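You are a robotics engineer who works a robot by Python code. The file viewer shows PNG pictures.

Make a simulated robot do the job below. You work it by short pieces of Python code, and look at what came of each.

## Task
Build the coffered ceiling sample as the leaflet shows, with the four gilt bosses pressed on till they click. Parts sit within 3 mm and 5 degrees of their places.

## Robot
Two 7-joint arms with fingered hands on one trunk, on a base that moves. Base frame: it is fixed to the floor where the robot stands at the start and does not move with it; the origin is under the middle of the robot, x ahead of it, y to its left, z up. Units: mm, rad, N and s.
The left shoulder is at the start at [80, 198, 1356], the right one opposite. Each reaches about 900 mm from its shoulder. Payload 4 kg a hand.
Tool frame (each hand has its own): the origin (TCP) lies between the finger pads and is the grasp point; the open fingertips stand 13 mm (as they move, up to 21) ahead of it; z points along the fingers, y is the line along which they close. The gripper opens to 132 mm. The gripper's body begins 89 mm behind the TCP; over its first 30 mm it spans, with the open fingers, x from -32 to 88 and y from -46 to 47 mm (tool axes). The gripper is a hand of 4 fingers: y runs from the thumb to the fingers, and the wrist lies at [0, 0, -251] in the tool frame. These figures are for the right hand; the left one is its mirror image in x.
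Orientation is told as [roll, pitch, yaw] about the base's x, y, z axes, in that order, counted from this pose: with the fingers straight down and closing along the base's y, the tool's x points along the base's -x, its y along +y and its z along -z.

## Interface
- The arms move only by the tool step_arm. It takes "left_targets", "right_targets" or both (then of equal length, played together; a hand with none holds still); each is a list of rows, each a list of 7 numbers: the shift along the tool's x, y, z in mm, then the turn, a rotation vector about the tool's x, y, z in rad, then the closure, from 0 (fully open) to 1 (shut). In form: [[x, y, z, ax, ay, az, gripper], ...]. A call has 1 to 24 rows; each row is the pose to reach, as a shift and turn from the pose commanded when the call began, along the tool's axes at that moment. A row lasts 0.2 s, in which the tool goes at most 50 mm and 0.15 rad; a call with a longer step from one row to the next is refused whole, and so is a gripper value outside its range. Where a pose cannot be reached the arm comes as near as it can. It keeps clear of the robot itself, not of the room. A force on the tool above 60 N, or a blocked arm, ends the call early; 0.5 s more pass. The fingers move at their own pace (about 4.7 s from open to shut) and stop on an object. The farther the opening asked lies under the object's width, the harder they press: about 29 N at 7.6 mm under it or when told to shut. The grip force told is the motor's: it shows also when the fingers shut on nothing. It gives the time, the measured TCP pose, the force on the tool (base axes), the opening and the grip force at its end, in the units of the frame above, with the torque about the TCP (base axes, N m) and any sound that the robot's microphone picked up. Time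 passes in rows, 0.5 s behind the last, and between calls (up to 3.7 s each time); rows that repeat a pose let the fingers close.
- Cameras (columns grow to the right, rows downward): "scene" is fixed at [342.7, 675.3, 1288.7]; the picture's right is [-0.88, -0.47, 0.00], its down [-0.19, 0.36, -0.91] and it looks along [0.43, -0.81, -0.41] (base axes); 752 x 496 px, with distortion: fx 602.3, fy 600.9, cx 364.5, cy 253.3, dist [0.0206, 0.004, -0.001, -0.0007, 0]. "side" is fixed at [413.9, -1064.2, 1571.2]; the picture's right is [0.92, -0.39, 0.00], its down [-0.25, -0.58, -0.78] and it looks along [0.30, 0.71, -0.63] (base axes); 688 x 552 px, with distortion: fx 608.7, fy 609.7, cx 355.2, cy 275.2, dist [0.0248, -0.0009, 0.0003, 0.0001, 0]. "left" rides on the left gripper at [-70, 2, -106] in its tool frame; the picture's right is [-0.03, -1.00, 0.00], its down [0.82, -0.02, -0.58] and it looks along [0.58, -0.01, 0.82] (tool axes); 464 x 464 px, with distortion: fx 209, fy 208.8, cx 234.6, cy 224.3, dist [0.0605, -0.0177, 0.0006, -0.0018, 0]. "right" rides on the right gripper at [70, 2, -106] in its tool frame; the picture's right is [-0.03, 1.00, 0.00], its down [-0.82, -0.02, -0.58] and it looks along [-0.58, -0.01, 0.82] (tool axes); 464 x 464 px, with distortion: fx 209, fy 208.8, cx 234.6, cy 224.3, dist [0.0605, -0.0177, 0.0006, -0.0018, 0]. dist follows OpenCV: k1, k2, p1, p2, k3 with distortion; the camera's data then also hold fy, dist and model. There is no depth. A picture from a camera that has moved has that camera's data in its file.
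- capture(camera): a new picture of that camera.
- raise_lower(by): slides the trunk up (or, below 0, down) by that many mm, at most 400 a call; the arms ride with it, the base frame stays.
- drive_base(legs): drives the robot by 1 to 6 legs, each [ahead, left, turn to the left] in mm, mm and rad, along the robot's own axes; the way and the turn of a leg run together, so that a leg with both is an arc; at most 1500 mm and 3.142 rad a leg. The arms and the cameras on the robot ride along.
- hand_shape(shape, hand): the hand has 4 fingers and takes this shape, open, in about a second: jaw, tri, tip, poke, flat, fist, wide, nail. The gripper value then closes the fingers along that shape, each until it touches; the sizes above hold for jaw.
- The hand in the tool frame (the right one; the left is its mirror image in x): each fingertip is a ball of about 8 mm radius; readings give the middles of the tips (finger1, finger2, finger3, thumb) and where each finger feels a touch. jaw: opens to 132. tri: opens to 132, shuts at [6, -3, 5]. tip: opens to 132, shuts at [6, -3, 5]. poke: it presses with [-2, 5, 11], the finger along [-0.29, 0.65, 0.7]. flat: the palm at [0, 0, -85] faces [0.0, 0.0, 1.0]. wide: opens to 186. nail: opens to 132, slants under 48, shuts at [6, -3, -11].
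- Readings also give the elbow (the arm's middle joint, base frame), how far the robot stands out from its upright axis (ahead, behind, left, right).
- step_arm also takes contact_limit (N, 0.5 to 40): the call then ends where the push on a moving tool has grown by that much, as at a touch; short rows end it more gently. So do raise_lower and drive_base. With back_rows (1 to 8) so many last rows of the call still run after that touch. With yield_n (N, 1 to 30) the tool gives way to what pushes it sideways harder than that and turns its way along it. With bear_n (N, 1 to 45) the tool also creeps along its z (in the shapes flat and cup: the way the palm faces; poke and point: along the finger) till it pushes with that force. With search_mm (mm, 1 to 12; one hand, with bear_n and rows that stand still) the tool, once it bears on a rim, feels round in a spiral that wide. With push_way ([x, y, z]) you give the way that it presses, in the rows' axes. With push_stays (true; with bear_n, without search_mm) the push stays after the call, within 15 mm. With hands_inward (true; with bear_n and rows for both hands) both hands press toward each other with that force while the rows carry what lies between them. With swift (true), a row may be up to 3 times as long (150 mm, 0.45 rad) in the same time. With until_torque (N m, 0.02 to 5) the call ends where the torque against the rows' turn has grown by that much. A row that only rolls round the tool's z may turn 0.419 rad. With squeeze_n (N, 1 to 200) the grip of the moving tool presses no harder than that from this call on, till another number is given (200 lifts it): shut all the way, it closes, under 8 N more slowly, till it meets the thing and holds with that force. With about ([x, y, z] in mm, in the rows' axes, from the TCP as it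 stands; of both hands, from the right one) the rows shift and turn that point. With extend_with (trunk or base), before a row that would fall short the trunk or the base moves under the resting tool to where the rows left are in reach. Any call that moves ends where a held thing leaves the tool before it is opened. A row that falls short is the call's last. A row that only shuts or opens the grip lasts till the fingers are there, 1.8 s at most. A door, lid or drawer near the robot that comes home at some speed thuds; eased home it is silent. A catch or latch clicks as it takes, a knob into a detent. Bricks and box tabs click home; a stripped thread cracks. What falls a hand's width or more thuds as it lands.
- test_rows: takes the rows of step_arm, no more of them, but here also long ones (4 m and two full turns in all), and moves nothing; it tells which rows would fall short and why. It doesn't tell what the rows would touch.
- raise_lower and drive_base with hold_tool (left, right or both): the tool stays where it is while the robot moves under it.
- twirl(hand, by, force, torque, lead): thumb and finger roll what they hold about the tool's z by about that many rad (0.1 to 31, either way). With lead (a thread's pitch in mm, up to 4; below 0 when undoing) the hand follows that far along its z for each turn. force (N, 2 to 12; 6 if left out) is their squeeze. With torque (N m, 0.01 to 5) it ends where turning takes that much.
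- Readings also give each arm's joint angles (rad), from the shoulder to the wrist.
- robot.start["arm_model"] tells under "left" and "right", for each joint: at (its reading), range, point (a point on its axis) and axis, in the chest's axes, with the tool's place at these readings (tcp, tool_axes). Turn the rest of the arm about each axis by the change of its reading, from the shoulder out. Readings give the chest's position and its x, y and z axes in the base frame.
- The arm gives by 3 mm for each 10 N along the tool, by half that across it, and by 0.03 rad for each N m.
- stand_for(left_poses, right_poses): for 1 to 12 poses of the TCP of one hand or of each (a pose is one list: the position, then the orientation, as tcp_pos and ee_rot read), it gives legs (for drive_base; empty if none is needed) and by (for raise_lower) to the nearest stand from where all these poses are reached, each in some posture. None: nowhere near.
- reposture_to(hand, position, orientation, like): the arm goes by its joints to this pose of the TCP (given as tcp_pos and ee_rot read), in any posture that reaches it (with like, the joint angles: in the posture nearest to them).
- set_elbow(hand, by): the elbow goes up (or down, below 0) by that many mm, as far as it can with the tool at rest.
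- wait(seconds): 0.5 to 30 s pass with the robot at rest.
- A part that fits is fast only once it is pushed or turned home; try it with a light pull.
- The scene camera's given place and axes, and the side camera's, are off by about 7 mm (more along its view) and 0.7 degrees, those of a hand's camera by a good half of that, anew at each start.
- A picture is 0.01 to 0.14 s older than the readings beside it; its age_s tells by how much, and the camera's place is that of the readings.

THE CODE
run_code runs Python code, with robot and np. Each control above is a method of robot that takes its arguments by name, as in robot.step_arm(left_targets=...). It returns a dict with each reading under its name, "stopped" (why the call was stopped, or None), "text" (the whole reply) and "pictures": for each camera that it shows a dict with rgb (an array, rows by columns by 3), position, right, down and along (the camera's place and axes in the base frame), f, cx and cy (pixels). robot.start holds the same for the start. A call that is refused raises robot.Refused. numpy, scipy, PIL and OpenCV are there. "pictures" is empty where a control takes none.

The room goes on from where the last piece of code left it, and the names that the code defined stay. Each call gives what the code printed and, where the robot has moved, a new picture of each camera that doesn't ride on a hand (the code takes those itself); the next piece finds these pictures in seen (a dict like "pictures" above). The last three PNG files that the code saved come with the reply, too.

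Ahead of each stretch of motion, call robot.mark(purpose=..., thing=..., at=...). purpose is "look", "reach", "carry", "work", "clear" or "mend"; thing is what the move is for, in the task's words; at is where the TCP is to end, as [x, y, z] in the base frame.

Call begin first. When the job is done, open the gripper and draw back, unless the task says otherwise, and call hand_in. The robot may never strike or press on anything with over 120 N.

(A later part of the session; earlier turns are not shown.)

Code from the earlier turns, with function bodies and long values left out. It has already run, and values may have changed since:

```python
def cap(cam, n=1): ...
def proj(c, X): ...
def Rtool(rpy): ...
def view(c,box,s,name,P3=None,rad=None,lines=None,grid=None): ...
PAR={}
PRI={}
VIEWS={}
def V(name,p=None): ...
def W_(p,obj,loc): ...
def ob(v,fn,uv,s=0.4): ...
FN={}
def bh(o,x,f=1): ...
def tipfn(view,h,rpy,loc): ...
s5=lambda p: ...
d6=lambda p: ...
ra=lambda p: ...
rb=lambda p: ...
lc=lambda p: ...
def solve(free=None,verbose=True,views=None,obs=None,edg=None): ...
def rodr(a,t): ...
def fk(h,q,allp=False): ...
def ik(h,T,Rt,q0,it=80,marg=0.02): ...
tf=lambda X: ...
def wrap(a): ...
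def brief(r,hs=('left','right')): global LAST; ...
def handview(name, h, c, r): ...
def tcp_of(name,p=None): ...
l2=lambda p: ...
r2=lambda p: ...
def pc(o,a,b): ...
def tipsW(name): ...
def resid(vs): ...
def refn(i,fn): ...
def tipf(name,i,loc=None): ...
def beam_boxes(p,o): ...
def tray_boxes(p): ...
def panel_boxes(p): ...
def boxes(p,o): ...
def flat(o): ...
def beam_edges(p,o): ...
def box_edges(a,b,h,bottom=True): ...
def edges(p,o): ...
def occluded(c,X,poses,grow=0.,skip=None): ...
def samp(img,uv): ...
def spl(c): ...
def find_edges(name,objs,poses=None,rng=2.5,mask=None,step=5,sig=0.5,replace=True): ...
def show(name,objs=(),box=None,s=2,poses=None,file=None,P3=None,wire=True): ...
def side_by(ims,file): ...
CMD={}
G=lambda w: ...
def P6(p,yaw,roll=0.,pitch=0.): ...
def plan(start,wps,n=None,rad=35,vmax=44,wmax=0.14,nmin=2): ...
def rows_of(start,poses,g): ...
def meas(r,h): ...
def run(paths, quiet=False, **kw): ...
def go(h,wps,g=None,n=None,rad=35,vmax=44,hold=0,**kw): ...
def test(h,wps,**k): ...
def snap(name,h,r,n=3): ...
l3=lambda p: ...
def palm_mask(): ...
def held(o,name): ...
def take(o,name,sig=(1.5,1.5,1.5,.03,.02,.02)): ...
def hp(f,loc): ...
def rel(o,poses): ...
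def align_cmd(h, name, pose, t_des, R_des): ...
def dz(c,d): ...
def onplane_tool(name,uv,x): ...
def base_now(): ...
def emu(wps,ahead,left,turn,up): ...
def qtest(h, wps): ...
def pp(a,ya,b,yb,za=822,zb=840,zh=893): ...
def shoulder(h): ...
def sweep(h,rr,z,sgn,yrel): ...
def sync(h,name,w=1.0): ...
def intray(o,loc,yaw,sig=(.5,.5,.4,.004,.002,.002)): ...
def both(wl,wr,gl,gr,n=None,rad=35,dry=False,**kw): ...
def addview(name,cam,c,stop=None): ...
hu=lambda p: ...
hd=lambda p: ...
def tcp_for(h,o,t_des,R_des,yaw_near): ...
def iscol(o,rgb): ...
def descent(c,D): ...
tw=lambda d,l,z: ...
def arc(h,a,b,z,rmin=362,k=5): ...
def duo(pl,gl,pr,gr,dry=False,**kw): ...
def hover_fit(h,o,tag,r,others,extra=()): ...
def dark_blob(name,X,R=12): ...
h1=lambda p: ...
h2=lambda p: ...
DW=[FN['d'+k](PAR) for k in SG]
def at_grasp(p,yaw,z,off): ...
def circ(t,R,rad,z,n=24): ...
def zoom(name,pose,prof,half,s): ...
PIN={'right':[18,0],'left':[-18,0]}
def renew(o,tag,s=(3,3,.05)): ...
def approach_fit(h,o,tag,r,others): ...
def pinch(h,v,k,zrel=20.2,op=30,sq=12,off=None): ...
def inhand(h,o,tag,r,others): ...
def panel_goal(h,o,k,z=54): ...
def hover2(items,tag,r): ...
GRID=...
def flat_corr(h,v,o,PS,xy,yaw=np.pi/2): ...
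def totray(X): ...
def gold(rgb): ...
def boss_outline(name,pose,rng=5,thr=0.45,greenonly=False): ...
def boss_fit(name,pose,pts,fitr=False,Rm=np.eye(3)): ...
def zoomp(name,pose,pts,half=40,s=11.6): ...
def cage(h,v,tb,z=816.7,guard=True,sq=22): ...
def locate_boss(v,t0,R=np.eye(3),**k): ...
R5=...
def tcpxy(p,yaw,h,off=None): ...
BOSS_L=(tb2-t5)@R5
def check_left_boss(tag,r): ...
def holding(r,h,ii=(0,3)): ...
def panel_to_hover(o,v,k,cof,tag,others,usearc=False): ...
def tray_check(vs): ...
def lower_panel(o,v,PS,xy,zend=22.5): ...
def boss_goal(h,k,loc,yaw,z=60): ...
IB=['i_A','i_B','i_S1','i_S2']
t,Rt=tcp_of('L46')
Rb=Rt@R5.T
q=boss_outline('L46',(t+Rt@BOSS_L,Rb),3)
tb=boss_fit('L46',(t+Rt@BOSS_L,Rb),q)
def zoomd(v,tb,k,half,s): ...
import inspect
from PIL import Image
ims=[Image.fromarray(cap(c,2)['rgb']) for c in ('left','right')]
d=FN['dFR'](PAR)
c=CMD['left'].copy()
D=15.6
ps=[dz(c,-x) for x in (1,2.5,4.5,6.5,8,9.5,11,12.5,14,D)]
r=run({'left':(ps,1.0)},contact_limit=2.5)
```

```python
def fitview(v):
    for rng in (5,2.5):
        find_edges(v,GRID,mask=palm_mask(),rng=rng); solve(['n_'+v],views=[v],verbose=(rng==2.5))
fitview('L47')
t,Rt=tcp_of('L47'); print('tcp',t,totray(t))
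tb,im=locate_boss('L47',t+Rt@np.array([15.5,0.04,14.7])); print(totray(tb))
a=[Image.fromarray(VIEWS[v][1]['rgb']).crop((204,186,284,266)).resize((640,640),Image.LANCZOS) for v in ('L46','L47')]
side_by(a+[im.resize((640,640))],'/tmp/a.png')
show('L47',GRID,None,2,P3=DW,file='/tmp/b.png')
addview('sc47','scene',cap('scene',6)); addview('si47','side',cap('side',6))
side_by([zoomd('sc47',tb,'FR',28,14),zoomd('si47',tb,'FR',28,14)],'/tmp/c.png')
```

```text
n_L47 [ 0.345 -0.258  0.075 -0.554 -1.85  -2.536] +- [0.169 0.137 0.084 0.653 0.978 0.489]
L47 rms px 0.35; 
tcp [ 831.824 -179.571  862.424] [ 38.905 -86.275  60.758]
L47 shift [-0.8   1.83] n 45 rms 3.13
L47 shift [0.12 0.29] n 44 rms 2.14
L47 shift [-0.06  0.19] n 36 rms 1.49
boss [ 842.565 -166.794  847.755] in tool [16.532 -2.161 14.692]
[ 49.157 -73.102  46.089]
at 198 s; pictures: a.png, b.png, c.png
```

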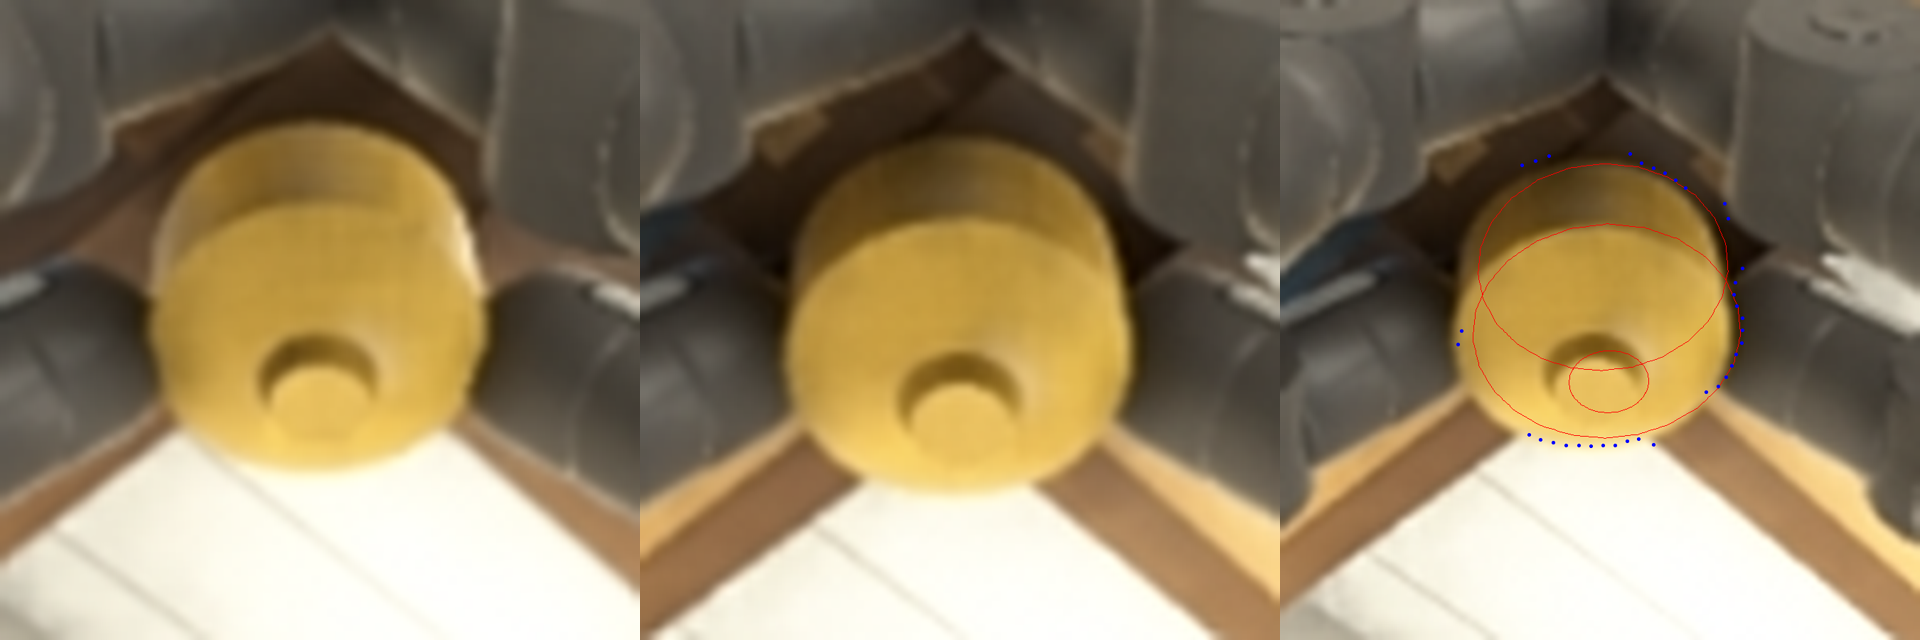

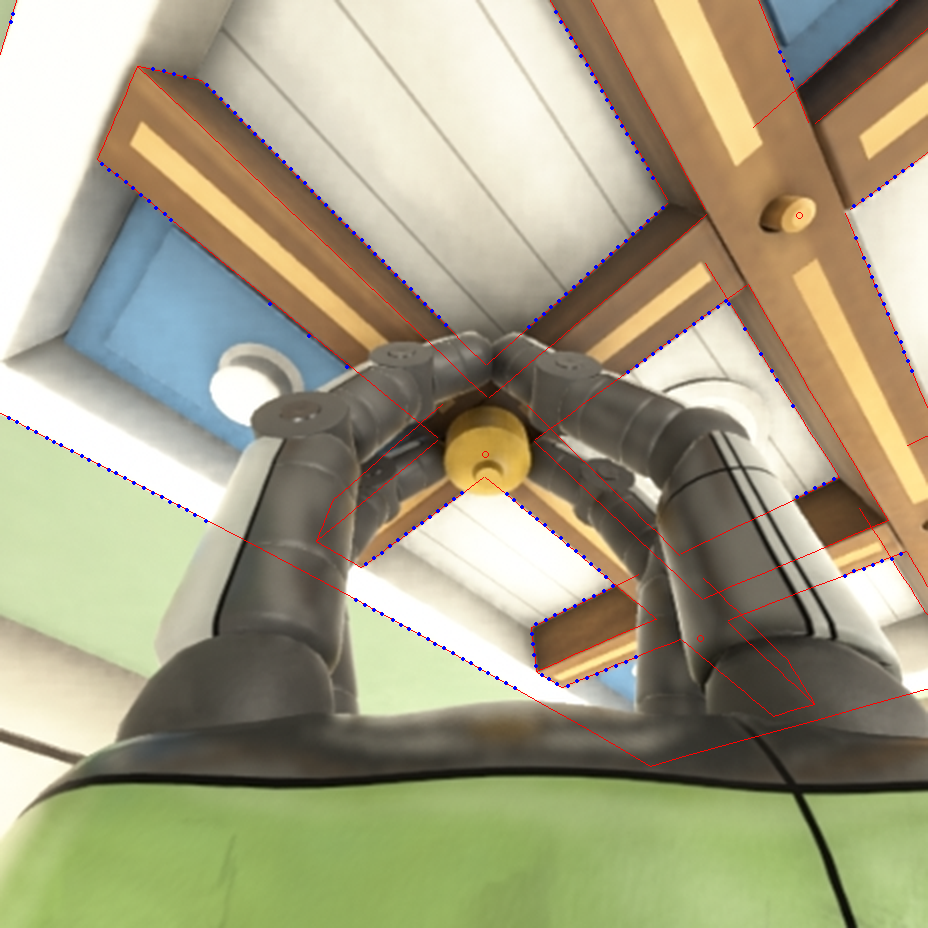

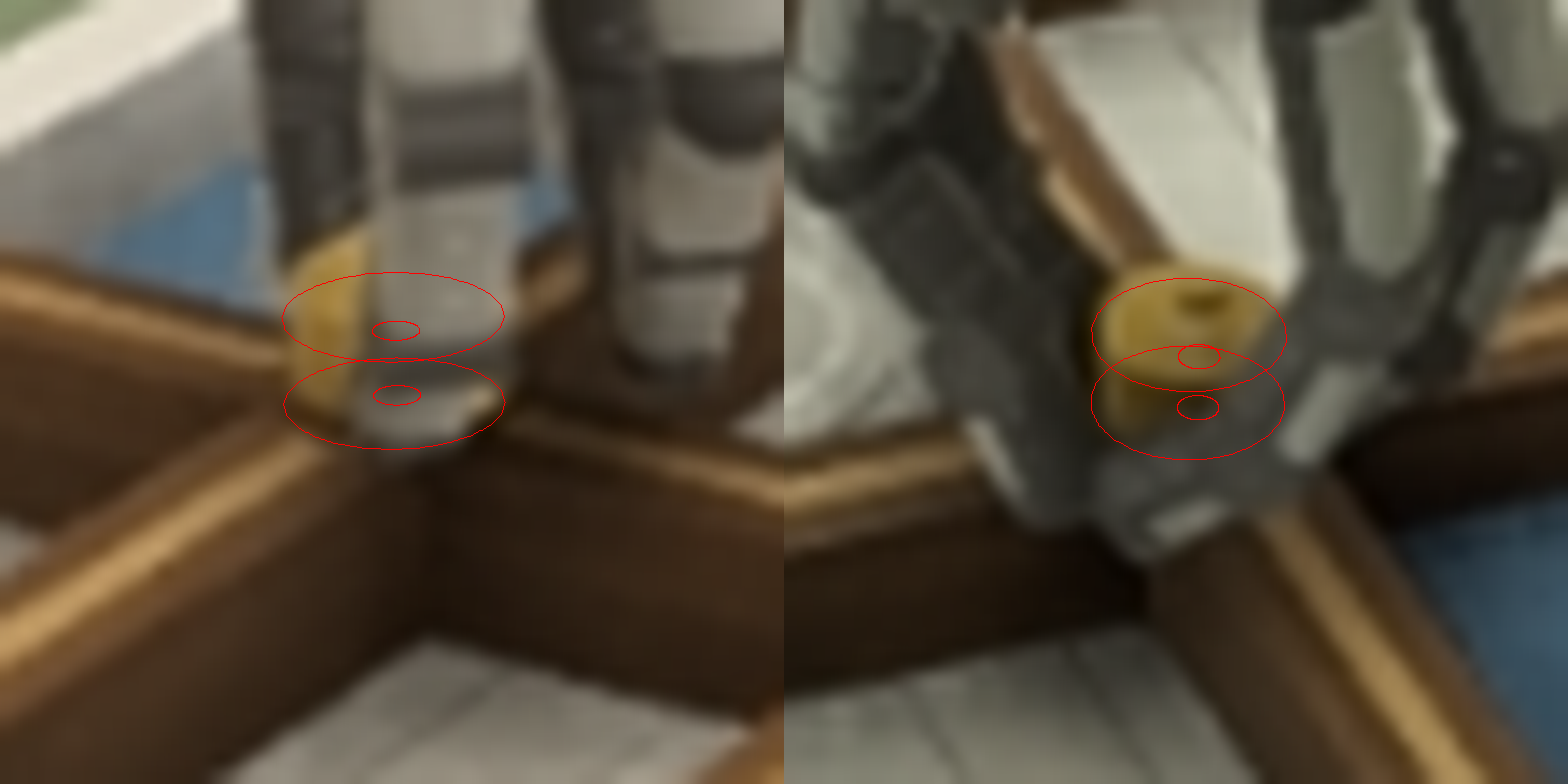

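```python
sync('left','L47')
c=CMD['left'].copy(); d=FN['dFR'](PAR)
top=c.copy(); top[:2]=(d-Rtool(c[3:])@np.array([18,0,12]))[:2]; top[2]=c[2]+24.5
robot.mark(purpose='reach',thing='top of the gilt boss',at=list(map(float,top[:3])))
ps=[c,dz(c,7),dz(c+(top-c)*[.5,.5,0,0,0,0],17),top,top]
r=run({'left':(ps,[G(34)]*3+[1,1])})
print(r['left_fingertips'])
snap('L48','left',r); fitview('L48'); t,Rt=tcp_of('L48'); print(totray(t),(d-t)@Rt)
tb=W_(PAR,'tray',[50,-75,48.9])
addview('sc48','scene',cap('scene',6)); addview('si48','side',cap('side',6))
side_by([zoomd('sc48',tb,'FR',28,11),zoomd('si48',tb,'FR',28,11),zoomd('L48',tb,'FR',56,5.5)],'/tmp/c.png')
```

```text
meas-cmd left [-1.8  1.7  0.4] [-0.002 -0.001  0.003]
t 200.8 stopped: None
  left [828.3, -179.2, 887.3] [0.003, 0.001, -2.393] F [-0.1, 0.1, -0.4] T [-0.02, 0.0, 0.0] w 0.1 gf 2.9
   left joints allow a turn about the tool's z of [5.061, -1.047]
[[-17.8, 6.3, 6.1], [17.5, 5.6, 6.2], [17.3, -6.4, 4.6], [-18.0, -5.5, 5.5]]
L48 cam-tcp diff (tool axes) [1.3  1.28 0.34]
n_L48 [ 0.299 -0.262 -0.087  0.056 -0.115 -0.732] +- [0.202 0.155 0.1   0.656 1.052 0.557]
L48 rms px 0.24; 
[ 36.637 -86.31   85.389] [17.412  1.363 30.165]
at 201 s; pictures: scene, side, c.png
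```

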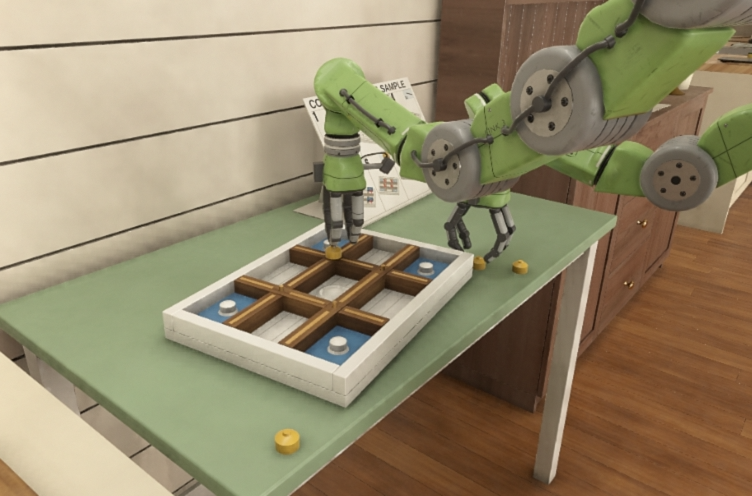

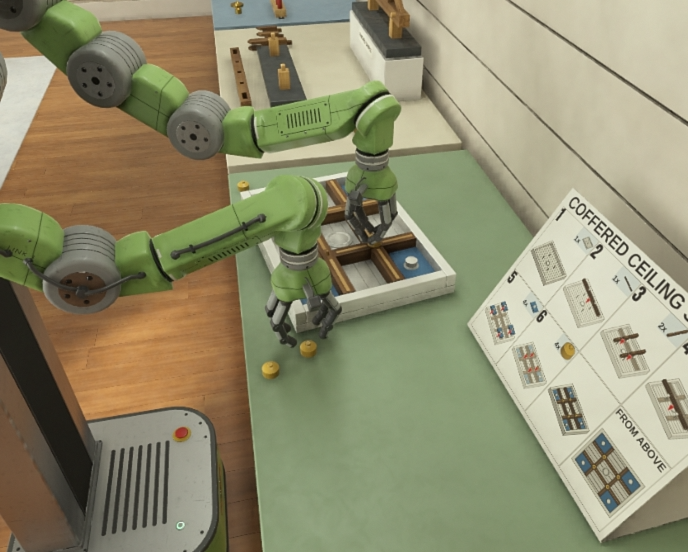

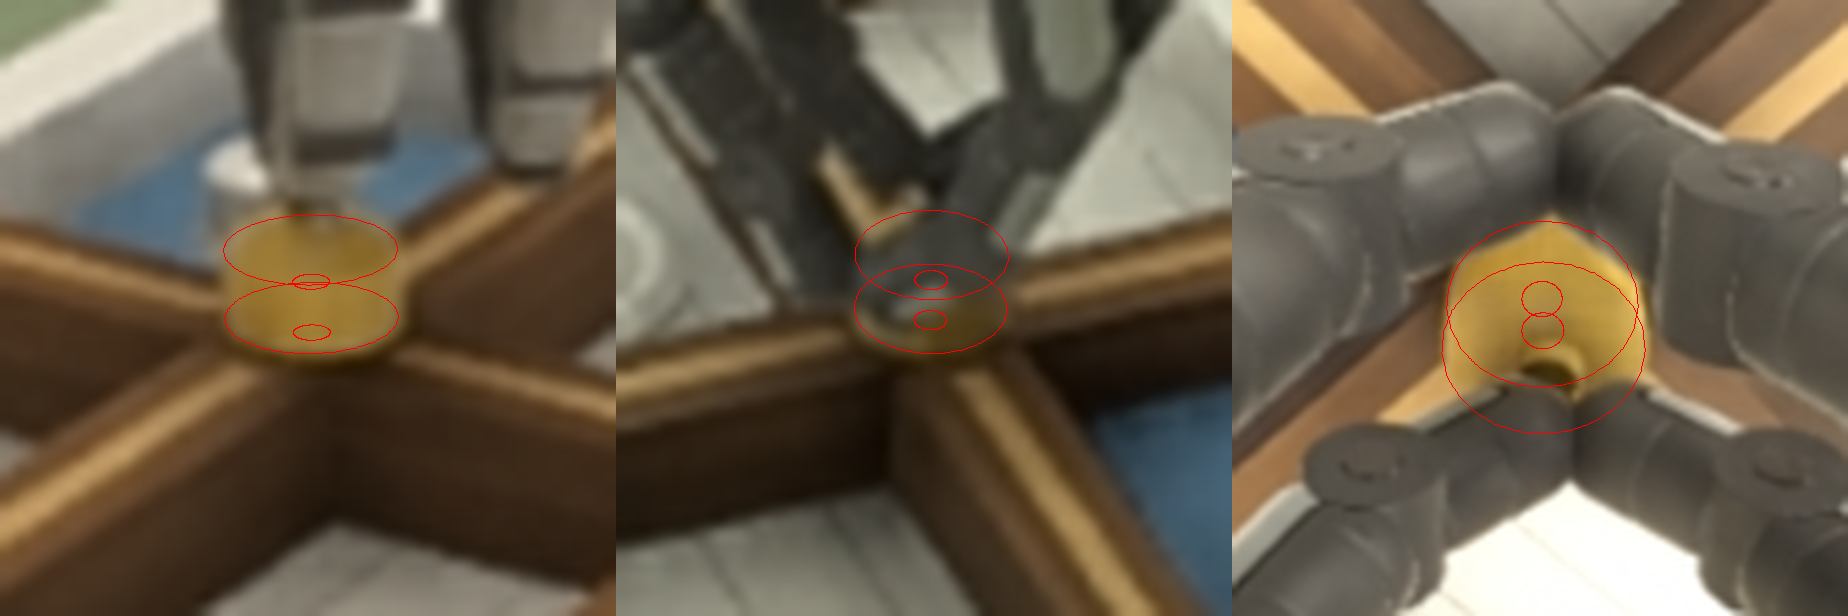

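```python
sync('left','L48')
c=CMD['left'].copy(); c[:2]=(d-Rtool(c[3:])@np.array([17.5,0.3,30]))[:2]
robot.mark(purpose='work',thing='gilt boss',at=list(map(float,dz(c,-6)[:3])))
ps=[dz(c,-x) for x in np.arange(1.5,17,1.5)]
r=run({'left':(ps,1.0)},contact_limit=20)
print(r['text'])
snap('L49','left',r); fitview('L49'); t,Rt=tcp_of('L49'); print(totray(t),(d-t)@Rt)
tb=W_(PAR,'tray',[50,-75,46.4])
addview('sc49','scene',cap('scene',6)); addview('si49','side',cap('side',6))
side_by([zoomd('sc49',tb,'FR',28,11),zoomd('si49',tb,'FR',28,11),zoomd('L49',tb,'FR',56,5.5)],'/tmp/c.png')
```

```text
meas-cmd left [ 2.2 -0.8  9.7] [ 0.003  0.014 -0.   ]
t 203.4 stopped: None
  left [832.4, -181.2, 880.3] [0.006, 0.015, -2.394] F [1.0, -1.4, 15.6] T [0.19, -0.19, -0.01] w 0.1 gf 2.8
   left_touch [None, [16.5, 0.0, 10.4], [17.2, -6.3, 8.2], None]
   left joints allow a turn about the tool's z of [5.061, -0.873]
   heard snap
time_s: 203.4
left_tcp_pos: [832.4, -181.2, 880.3]
left_ee_rot: [0.006, 0.015, -2.394]
left_wrist_force: [1.0, -1.4, 15.6]
left_wrist_torque: [0.19, -0.19, -0.01]
left_gripper_width: 0.1
left_gripper_force: 2.8
left_shape: jaw
left_fingertips: [[-17.8, 7.8, 6.0], [17.9, 2.4, 1.6], [19.0, -11.0, 4.0], [-18.1, -5.4, 4.6]]
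left_touch: [-, [16.5, 0.0, 10.4], [17.2, -6.3, 8.2], -]
left_joint angles: [-0.311, 0.735, 0.044, 1.018, 2.334, 2.234, 2.021]
left_elbow: [560.4, -37.1, 1098.1]
right_tcp_pos: [634.0, -341.3, 843.2]
right_ee_rot: [-0.003, 0.003, 1.528]
right_wrist_force: [-0.6, -0.5, 1.0]
right_wrist_torque: [0.01, -0.04, 0.04]
right_gripper_width: 37.8
right_gripper_force: 0.1
right_shape: tri
right_fingertips: [[17.3, 26.4, 4.6], [-17.7, 27.2, 5.0], [-18.0, -26.9, 4.8], [18.5, -27.4, 4.6]]
right_joint angles: [-0.086, -0.335, 0.948, 1.244, 2.257, 2.358, -0.946]
right_elbow: [329.9, -307.5, 1041.9]
left joints allow a turn about the tool's z of: [5.061, -0.873]
trunk travel left (down, up): [-727.0, 113.0]
robot x, y, heading: [220.3, -89.5, -0.194]
stands out: [675.0, 275.0, 282.0, 275.0]
chest position: [221.4, -90.1, 1317.9]
chest axes: [[0.9814, -0.1917, -0.0005], [0.1917, 0.9814, 0.0011], [0.0002, -0.0012, 1.0]]
heard: snap
L49 cam-tcp diff (tool axes) [-1.25 -0.02  0.03]
n_L49 [-0.218 -1.057  0.201 -1.849 -0.864 -3.025] +- [0.2   0.151 0.093 0.653 1.08  0.53 ]
L49 rms px 0.28; 
[ 39.167 -89.72   78.764] [17.72  -2.994 23.751]
at 203 s; pictures: scene, side, c.png
```

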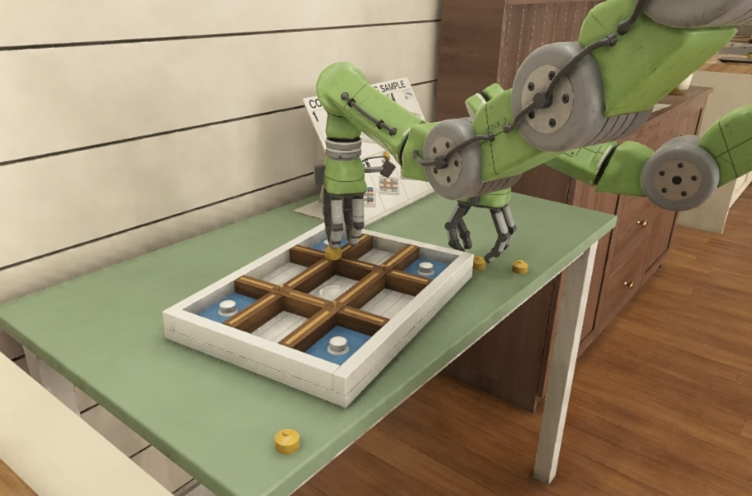

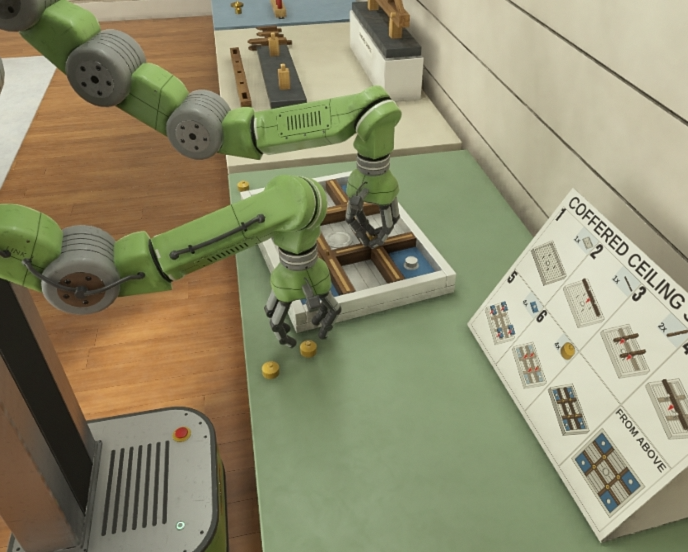

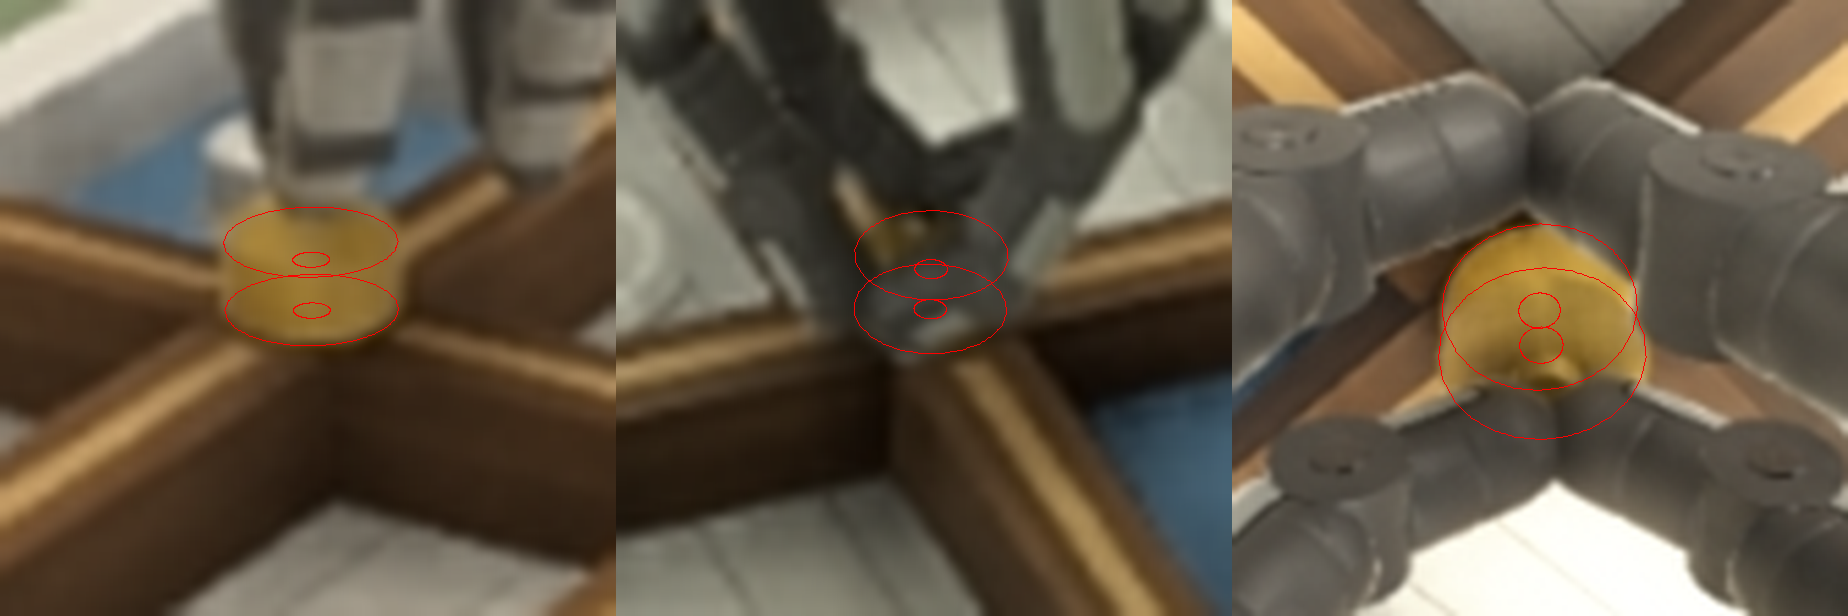

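```python
ZT=float(PAR['zt'][0])
def atz(c,z): c=np.array(c,float); c[2]=ZT+z; return c
def pullcheck(h,c,sq=None):
    robot.mark(purpose='work',thing='gilt boss (light pull)',at=list(map(float,atz(c,63.5)[:3])))
    ps=[atz(c,z) for z in (76,82.5,82.5,76,68,63,60.7,60.7)]
    kw={} if sq is None else dict(squeeze_n=sq)
    r=run({h:(ps,[1,1]+[G(35)]*5+[1])},**kw)
    r=run({h:([atz(c,z) for z in (62.2,63.7,63.7,63.7)],1.0)})
    return r
r=pullcheck('left',c)
snap('L50','left',r); fitview('L50'); t,Rt=tcp_of('L50'); print(totray(t),(d-t)@Rt)
addview('sc50','scene',cap('scene',6))
side_by([zoomd('sc50',tb,'FR',28,14),zoomd('L50',tb,'FR',56,7)],'/tmp/c.png')
```

```text
meas-cmd left [-0.5 -1.4 -0.2] [-0.006 -0.001  0.001]
t 211.1 stopped: None
  left [829.7, -181.8, 862.2] [-0.003, 0.0, -2.393] F [-1.5, -2.5, -0.3] T [-0.05, 0.04, -0.01] w 13.5 gf 2.6
   left_touch [None, [20.0, 13.9, 4.9], [20.0, -14.4, 4.0], None]
   left joints allow a turn about the tool's z of [5.061, -0.873]
  meas-cmd left [ 1.3 -1.1 -1.2] [-0.007 -0.001  0.001]
t 212.5 stopped: None
  left [831.5, -181.5, 864.2] [-0.004, 0.0, -2.393] F [-2.1, -2.5, -2.4] T [-0.08, 0.05, -0.02] w 14.5 gf 23.9
   left_mean force [-2.46, -2.58, -2.3]
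   left_touch [None, [19.8, 13.5, 5.0], [18.3, -15.4, 5.0], None]
   right_mean force [-0.09, 0.2, 0.0]
   left joints allow a turn about the tool's z of [5.061, -0.873]
L50 cam-tcp diff (tool axes) [-1.53 -2.12  1.5 ]
n_L50 [-1.031 -1.133  0.118  0.129 -3.427 -0.897] +- [0.186 0.147 0.077 0.694 1.069 0.52 ]
L50 rms px 0.38; 
[ 36.784 -89.191  62.084] [19.362 -0.677  6.888]
at 214 s; pictures: scene, side, c.png
```

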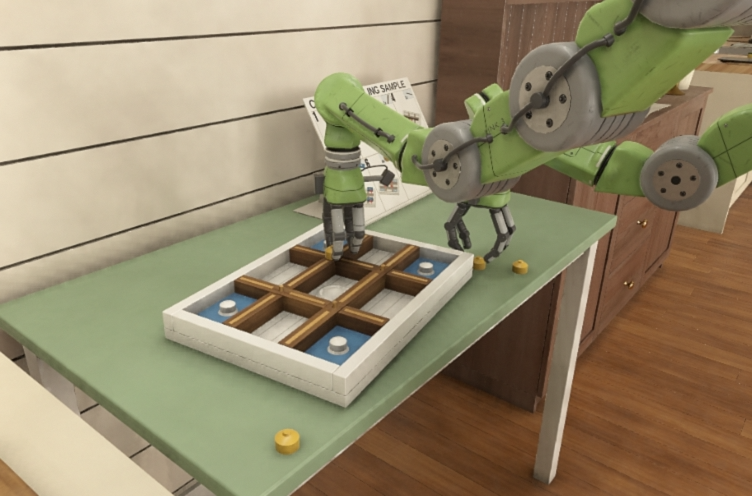

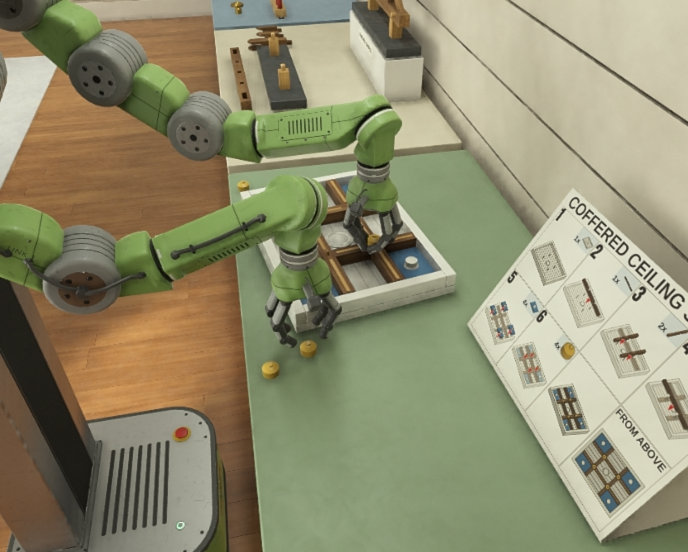

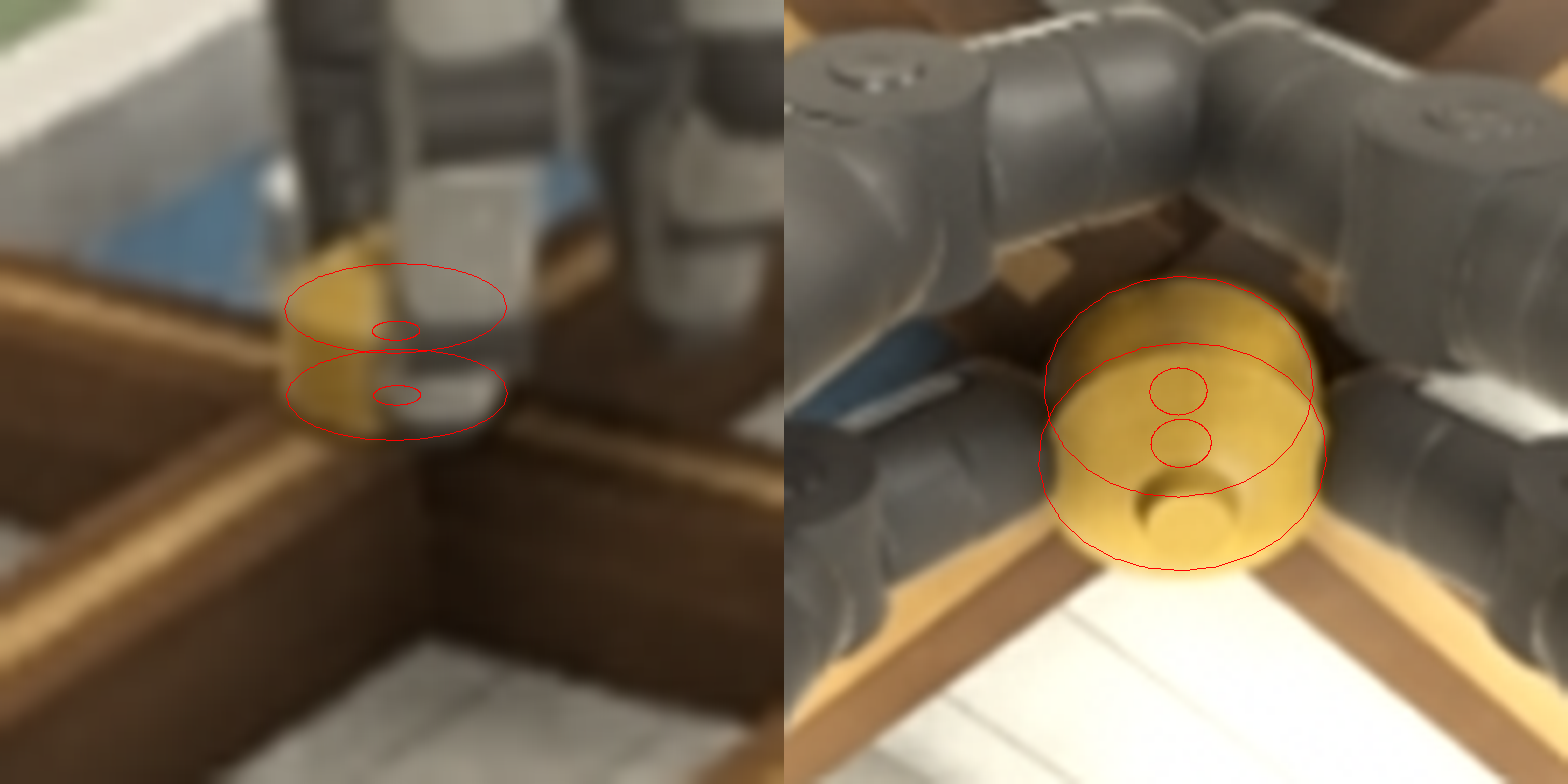

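```python
snap('R50','right',r)
find_edges('R50',GRID,mask=palm_mask(),rng=4); solve(['n_R50'],views=['R50'])
t1,im1=locate_boss('R50',np.r_[PAR['bR1'][:2],ZT],greenonly=True)
t2,im2=locate_boss('R50',np.r_[PAR['bR2'][:2],ZT],greenonly=True)
print(PAR['bR1'],PAR['bR2'],PAR['bNL'],tcp_of('R50')[0])
side_by([im1,im2],'/tmp/a.png'); show('R50',GRID,None,2,file='/tmp/b.png')
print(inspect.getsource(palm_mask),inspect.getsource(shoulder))
```

```text
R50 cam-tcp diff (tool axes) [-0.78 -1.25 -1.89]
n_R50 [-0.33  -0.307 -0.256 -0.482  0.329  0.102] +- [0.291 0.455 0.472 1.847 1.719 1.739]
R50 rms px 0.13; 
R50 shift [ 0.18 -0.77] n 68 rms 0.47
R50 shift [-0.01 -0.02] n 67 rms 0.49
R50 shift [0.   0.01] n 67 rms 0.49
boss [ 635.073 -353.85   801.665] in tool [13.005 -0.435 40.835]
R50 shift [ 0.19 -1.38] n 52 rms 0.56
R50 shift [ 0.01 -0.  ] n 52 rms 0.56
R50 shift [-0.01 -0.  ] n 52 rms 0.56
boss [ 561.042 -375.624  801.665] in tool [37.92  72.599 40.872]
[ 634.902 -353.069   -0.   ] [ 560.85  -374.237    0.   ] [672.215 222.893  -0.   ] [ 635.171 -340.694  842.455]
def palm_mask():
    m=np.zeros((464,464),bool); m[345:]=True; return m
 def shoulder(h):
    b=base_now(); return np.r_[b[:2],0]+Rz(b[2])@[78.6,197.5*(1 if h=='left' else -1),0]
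at 216 s; pictures: a.png, b.png
```

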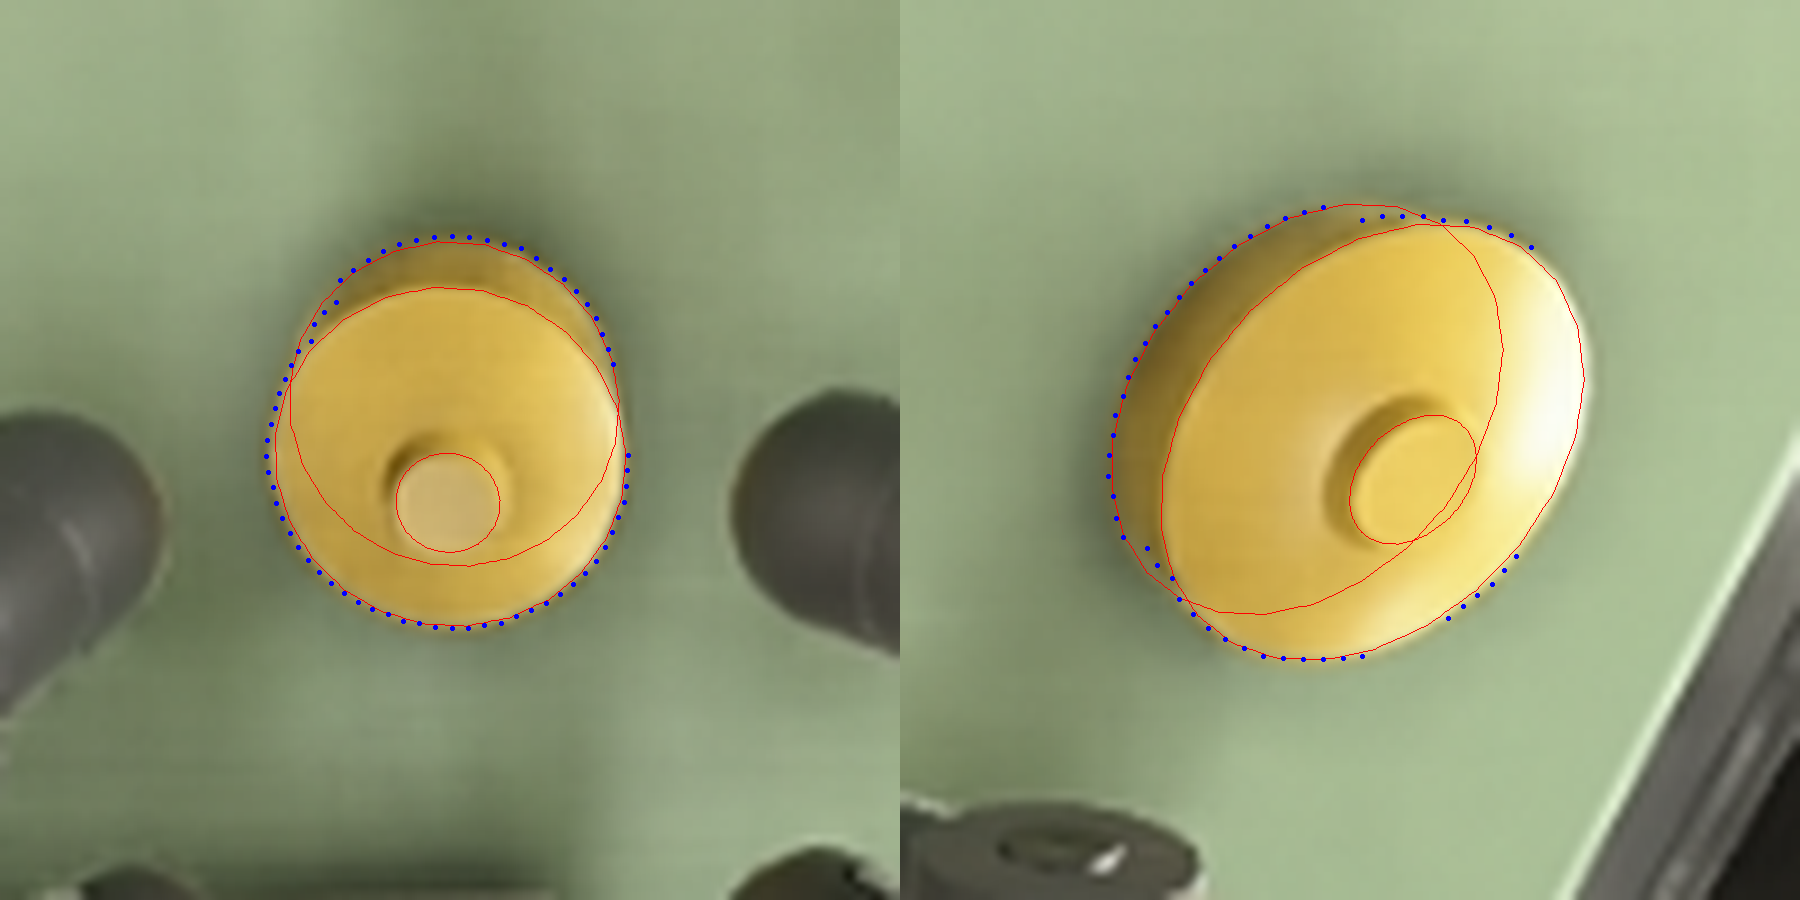

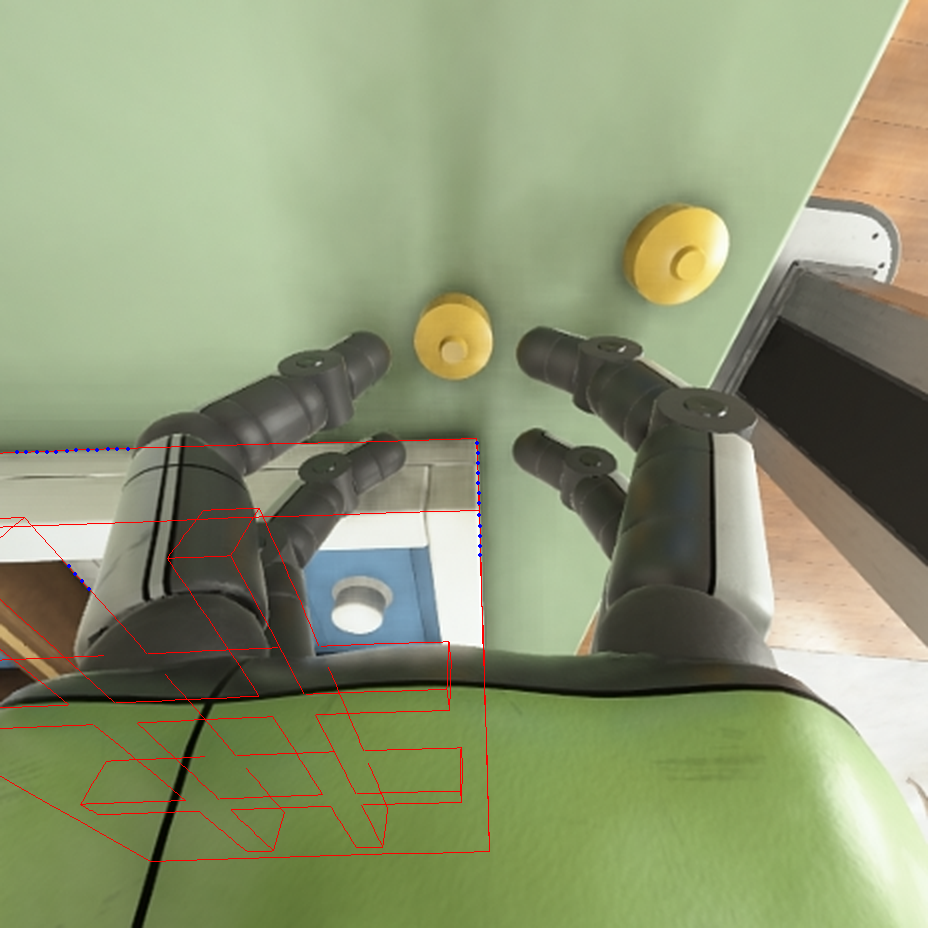

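```python
PAR['bR1'][:2]=t1[:2]; PAR['bR2'][:2]=t2[:2]
def pinch2(h,v,k,zrel=14.8,off=None,sq=20):
    sync(h,v); c=CMD[h]; R=Rtool(c[3:]); off=PIN[h] if off is None else off
    g=c.copy(); g[:3]=np.r_[PAR[k][:2],ZT+zrel-5]-R@np.r_[off,5]; D=c[2]-g[2]
    robot.mark(purpose='reach',thing='gilt boss',at=list(map(float,g[:3])))
    hs=list(np.linspace(D-3,4,max(3,int(np.ceil((D-7)/4.5))+1)))+[1.5,0]
    ps=[dz(g+(c-g)*[1,1,0,0,0,0]*max(0,1-(i+1)/3),x) for i,x in enumerate(hs)]
    r=run({h:(ps,G(38))},contact_limit=4)
    if r['stopped']: return r
    r=run({h:([g,g],1.0)},squeeze_n=sq); print(r[h+'_fingertips']); return r
r=pinch2('right','R50','bR1',off=[17.5,0])
snap('R51','right',r)
find_edges('R51',GRID,mask=palm_mask(),rng=4); solve(['n_R51'],views=['R51'])
t1,im1=locate_boss('R51',np.r_[PAR['bR1'][:2],ZT],greenonly=True)
side_by([im1,show('R51',GRID,None,2)],'/tmp/a.png')
```

```text
meas-cmd right [-1.9  1.6  0.1] [-0.    -0.001 -0.   ]
t 219.2 stopped: None
  right [633.9, -334.7, 816.5] [-0.001, 0.003, 1.528] F [-0.2, -0.4, 0.7] T [-0.01, -0.04, 0.0] w 37.8 gf 0.2
   left_touch [None, [18.8, 12.9, 4.9], [18.7, -14.7, 4.9], None]
   right joints allow a turn about the tool's z of [4.014, -2.269]
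  meas-cmd right [-1.8  1.6 -0. ] [-0.    -0.001 -0.   ]
t 221.8 stopped: None
  right [634.0, -334.7, 816.4] [-0.001, 0.003, 1.528] F [1.3, 0.7, 0.1] T [0.01, 0.0, 0.05] w 13.7 gf 20.3
   left_mean force [1.28, 1.59, -0.09]
   left_touch [None, [18.4, 13.1, 5.4], [17.9, -14.8, 4.4], None]
   right_mean force [0.13, 0.01, 0.04]
   right_touch [[17.5, 14.9, 4.1], None, None, [19.0, -11.2, 4.2]]
   right joints allow a turn about the tool's z of [4.014, -2.269]
[[17.9, 20.0, 5.0], [-17.0, 5.0, 4.0], [-18.0, -3.8, 3.7], [18.5, -16.8, 5.5]]
R51 cam-tcp diff (tool axes) [ 0.56 -0.31 -1.29]
n_R51 [ 0.628 -0.883 -0.217 -0.695 -0.434 -0.876] +- [0.388 0.399 0.454 1.867 1.787 1.811]
R51 rms px 0.16; 
R51 shift [-2.57  0.18] n 52 rms 1.21
R51 shift [-0.34 -0.11] n 52 rms 1.24
R51 shift [0.22 0.  ] n 51 rms 1.24
boss [ 632.377 -353.789  801.665] in tool [17.878  1.742 15.181]
at 222 s; pictures: scene, side, a.png
```

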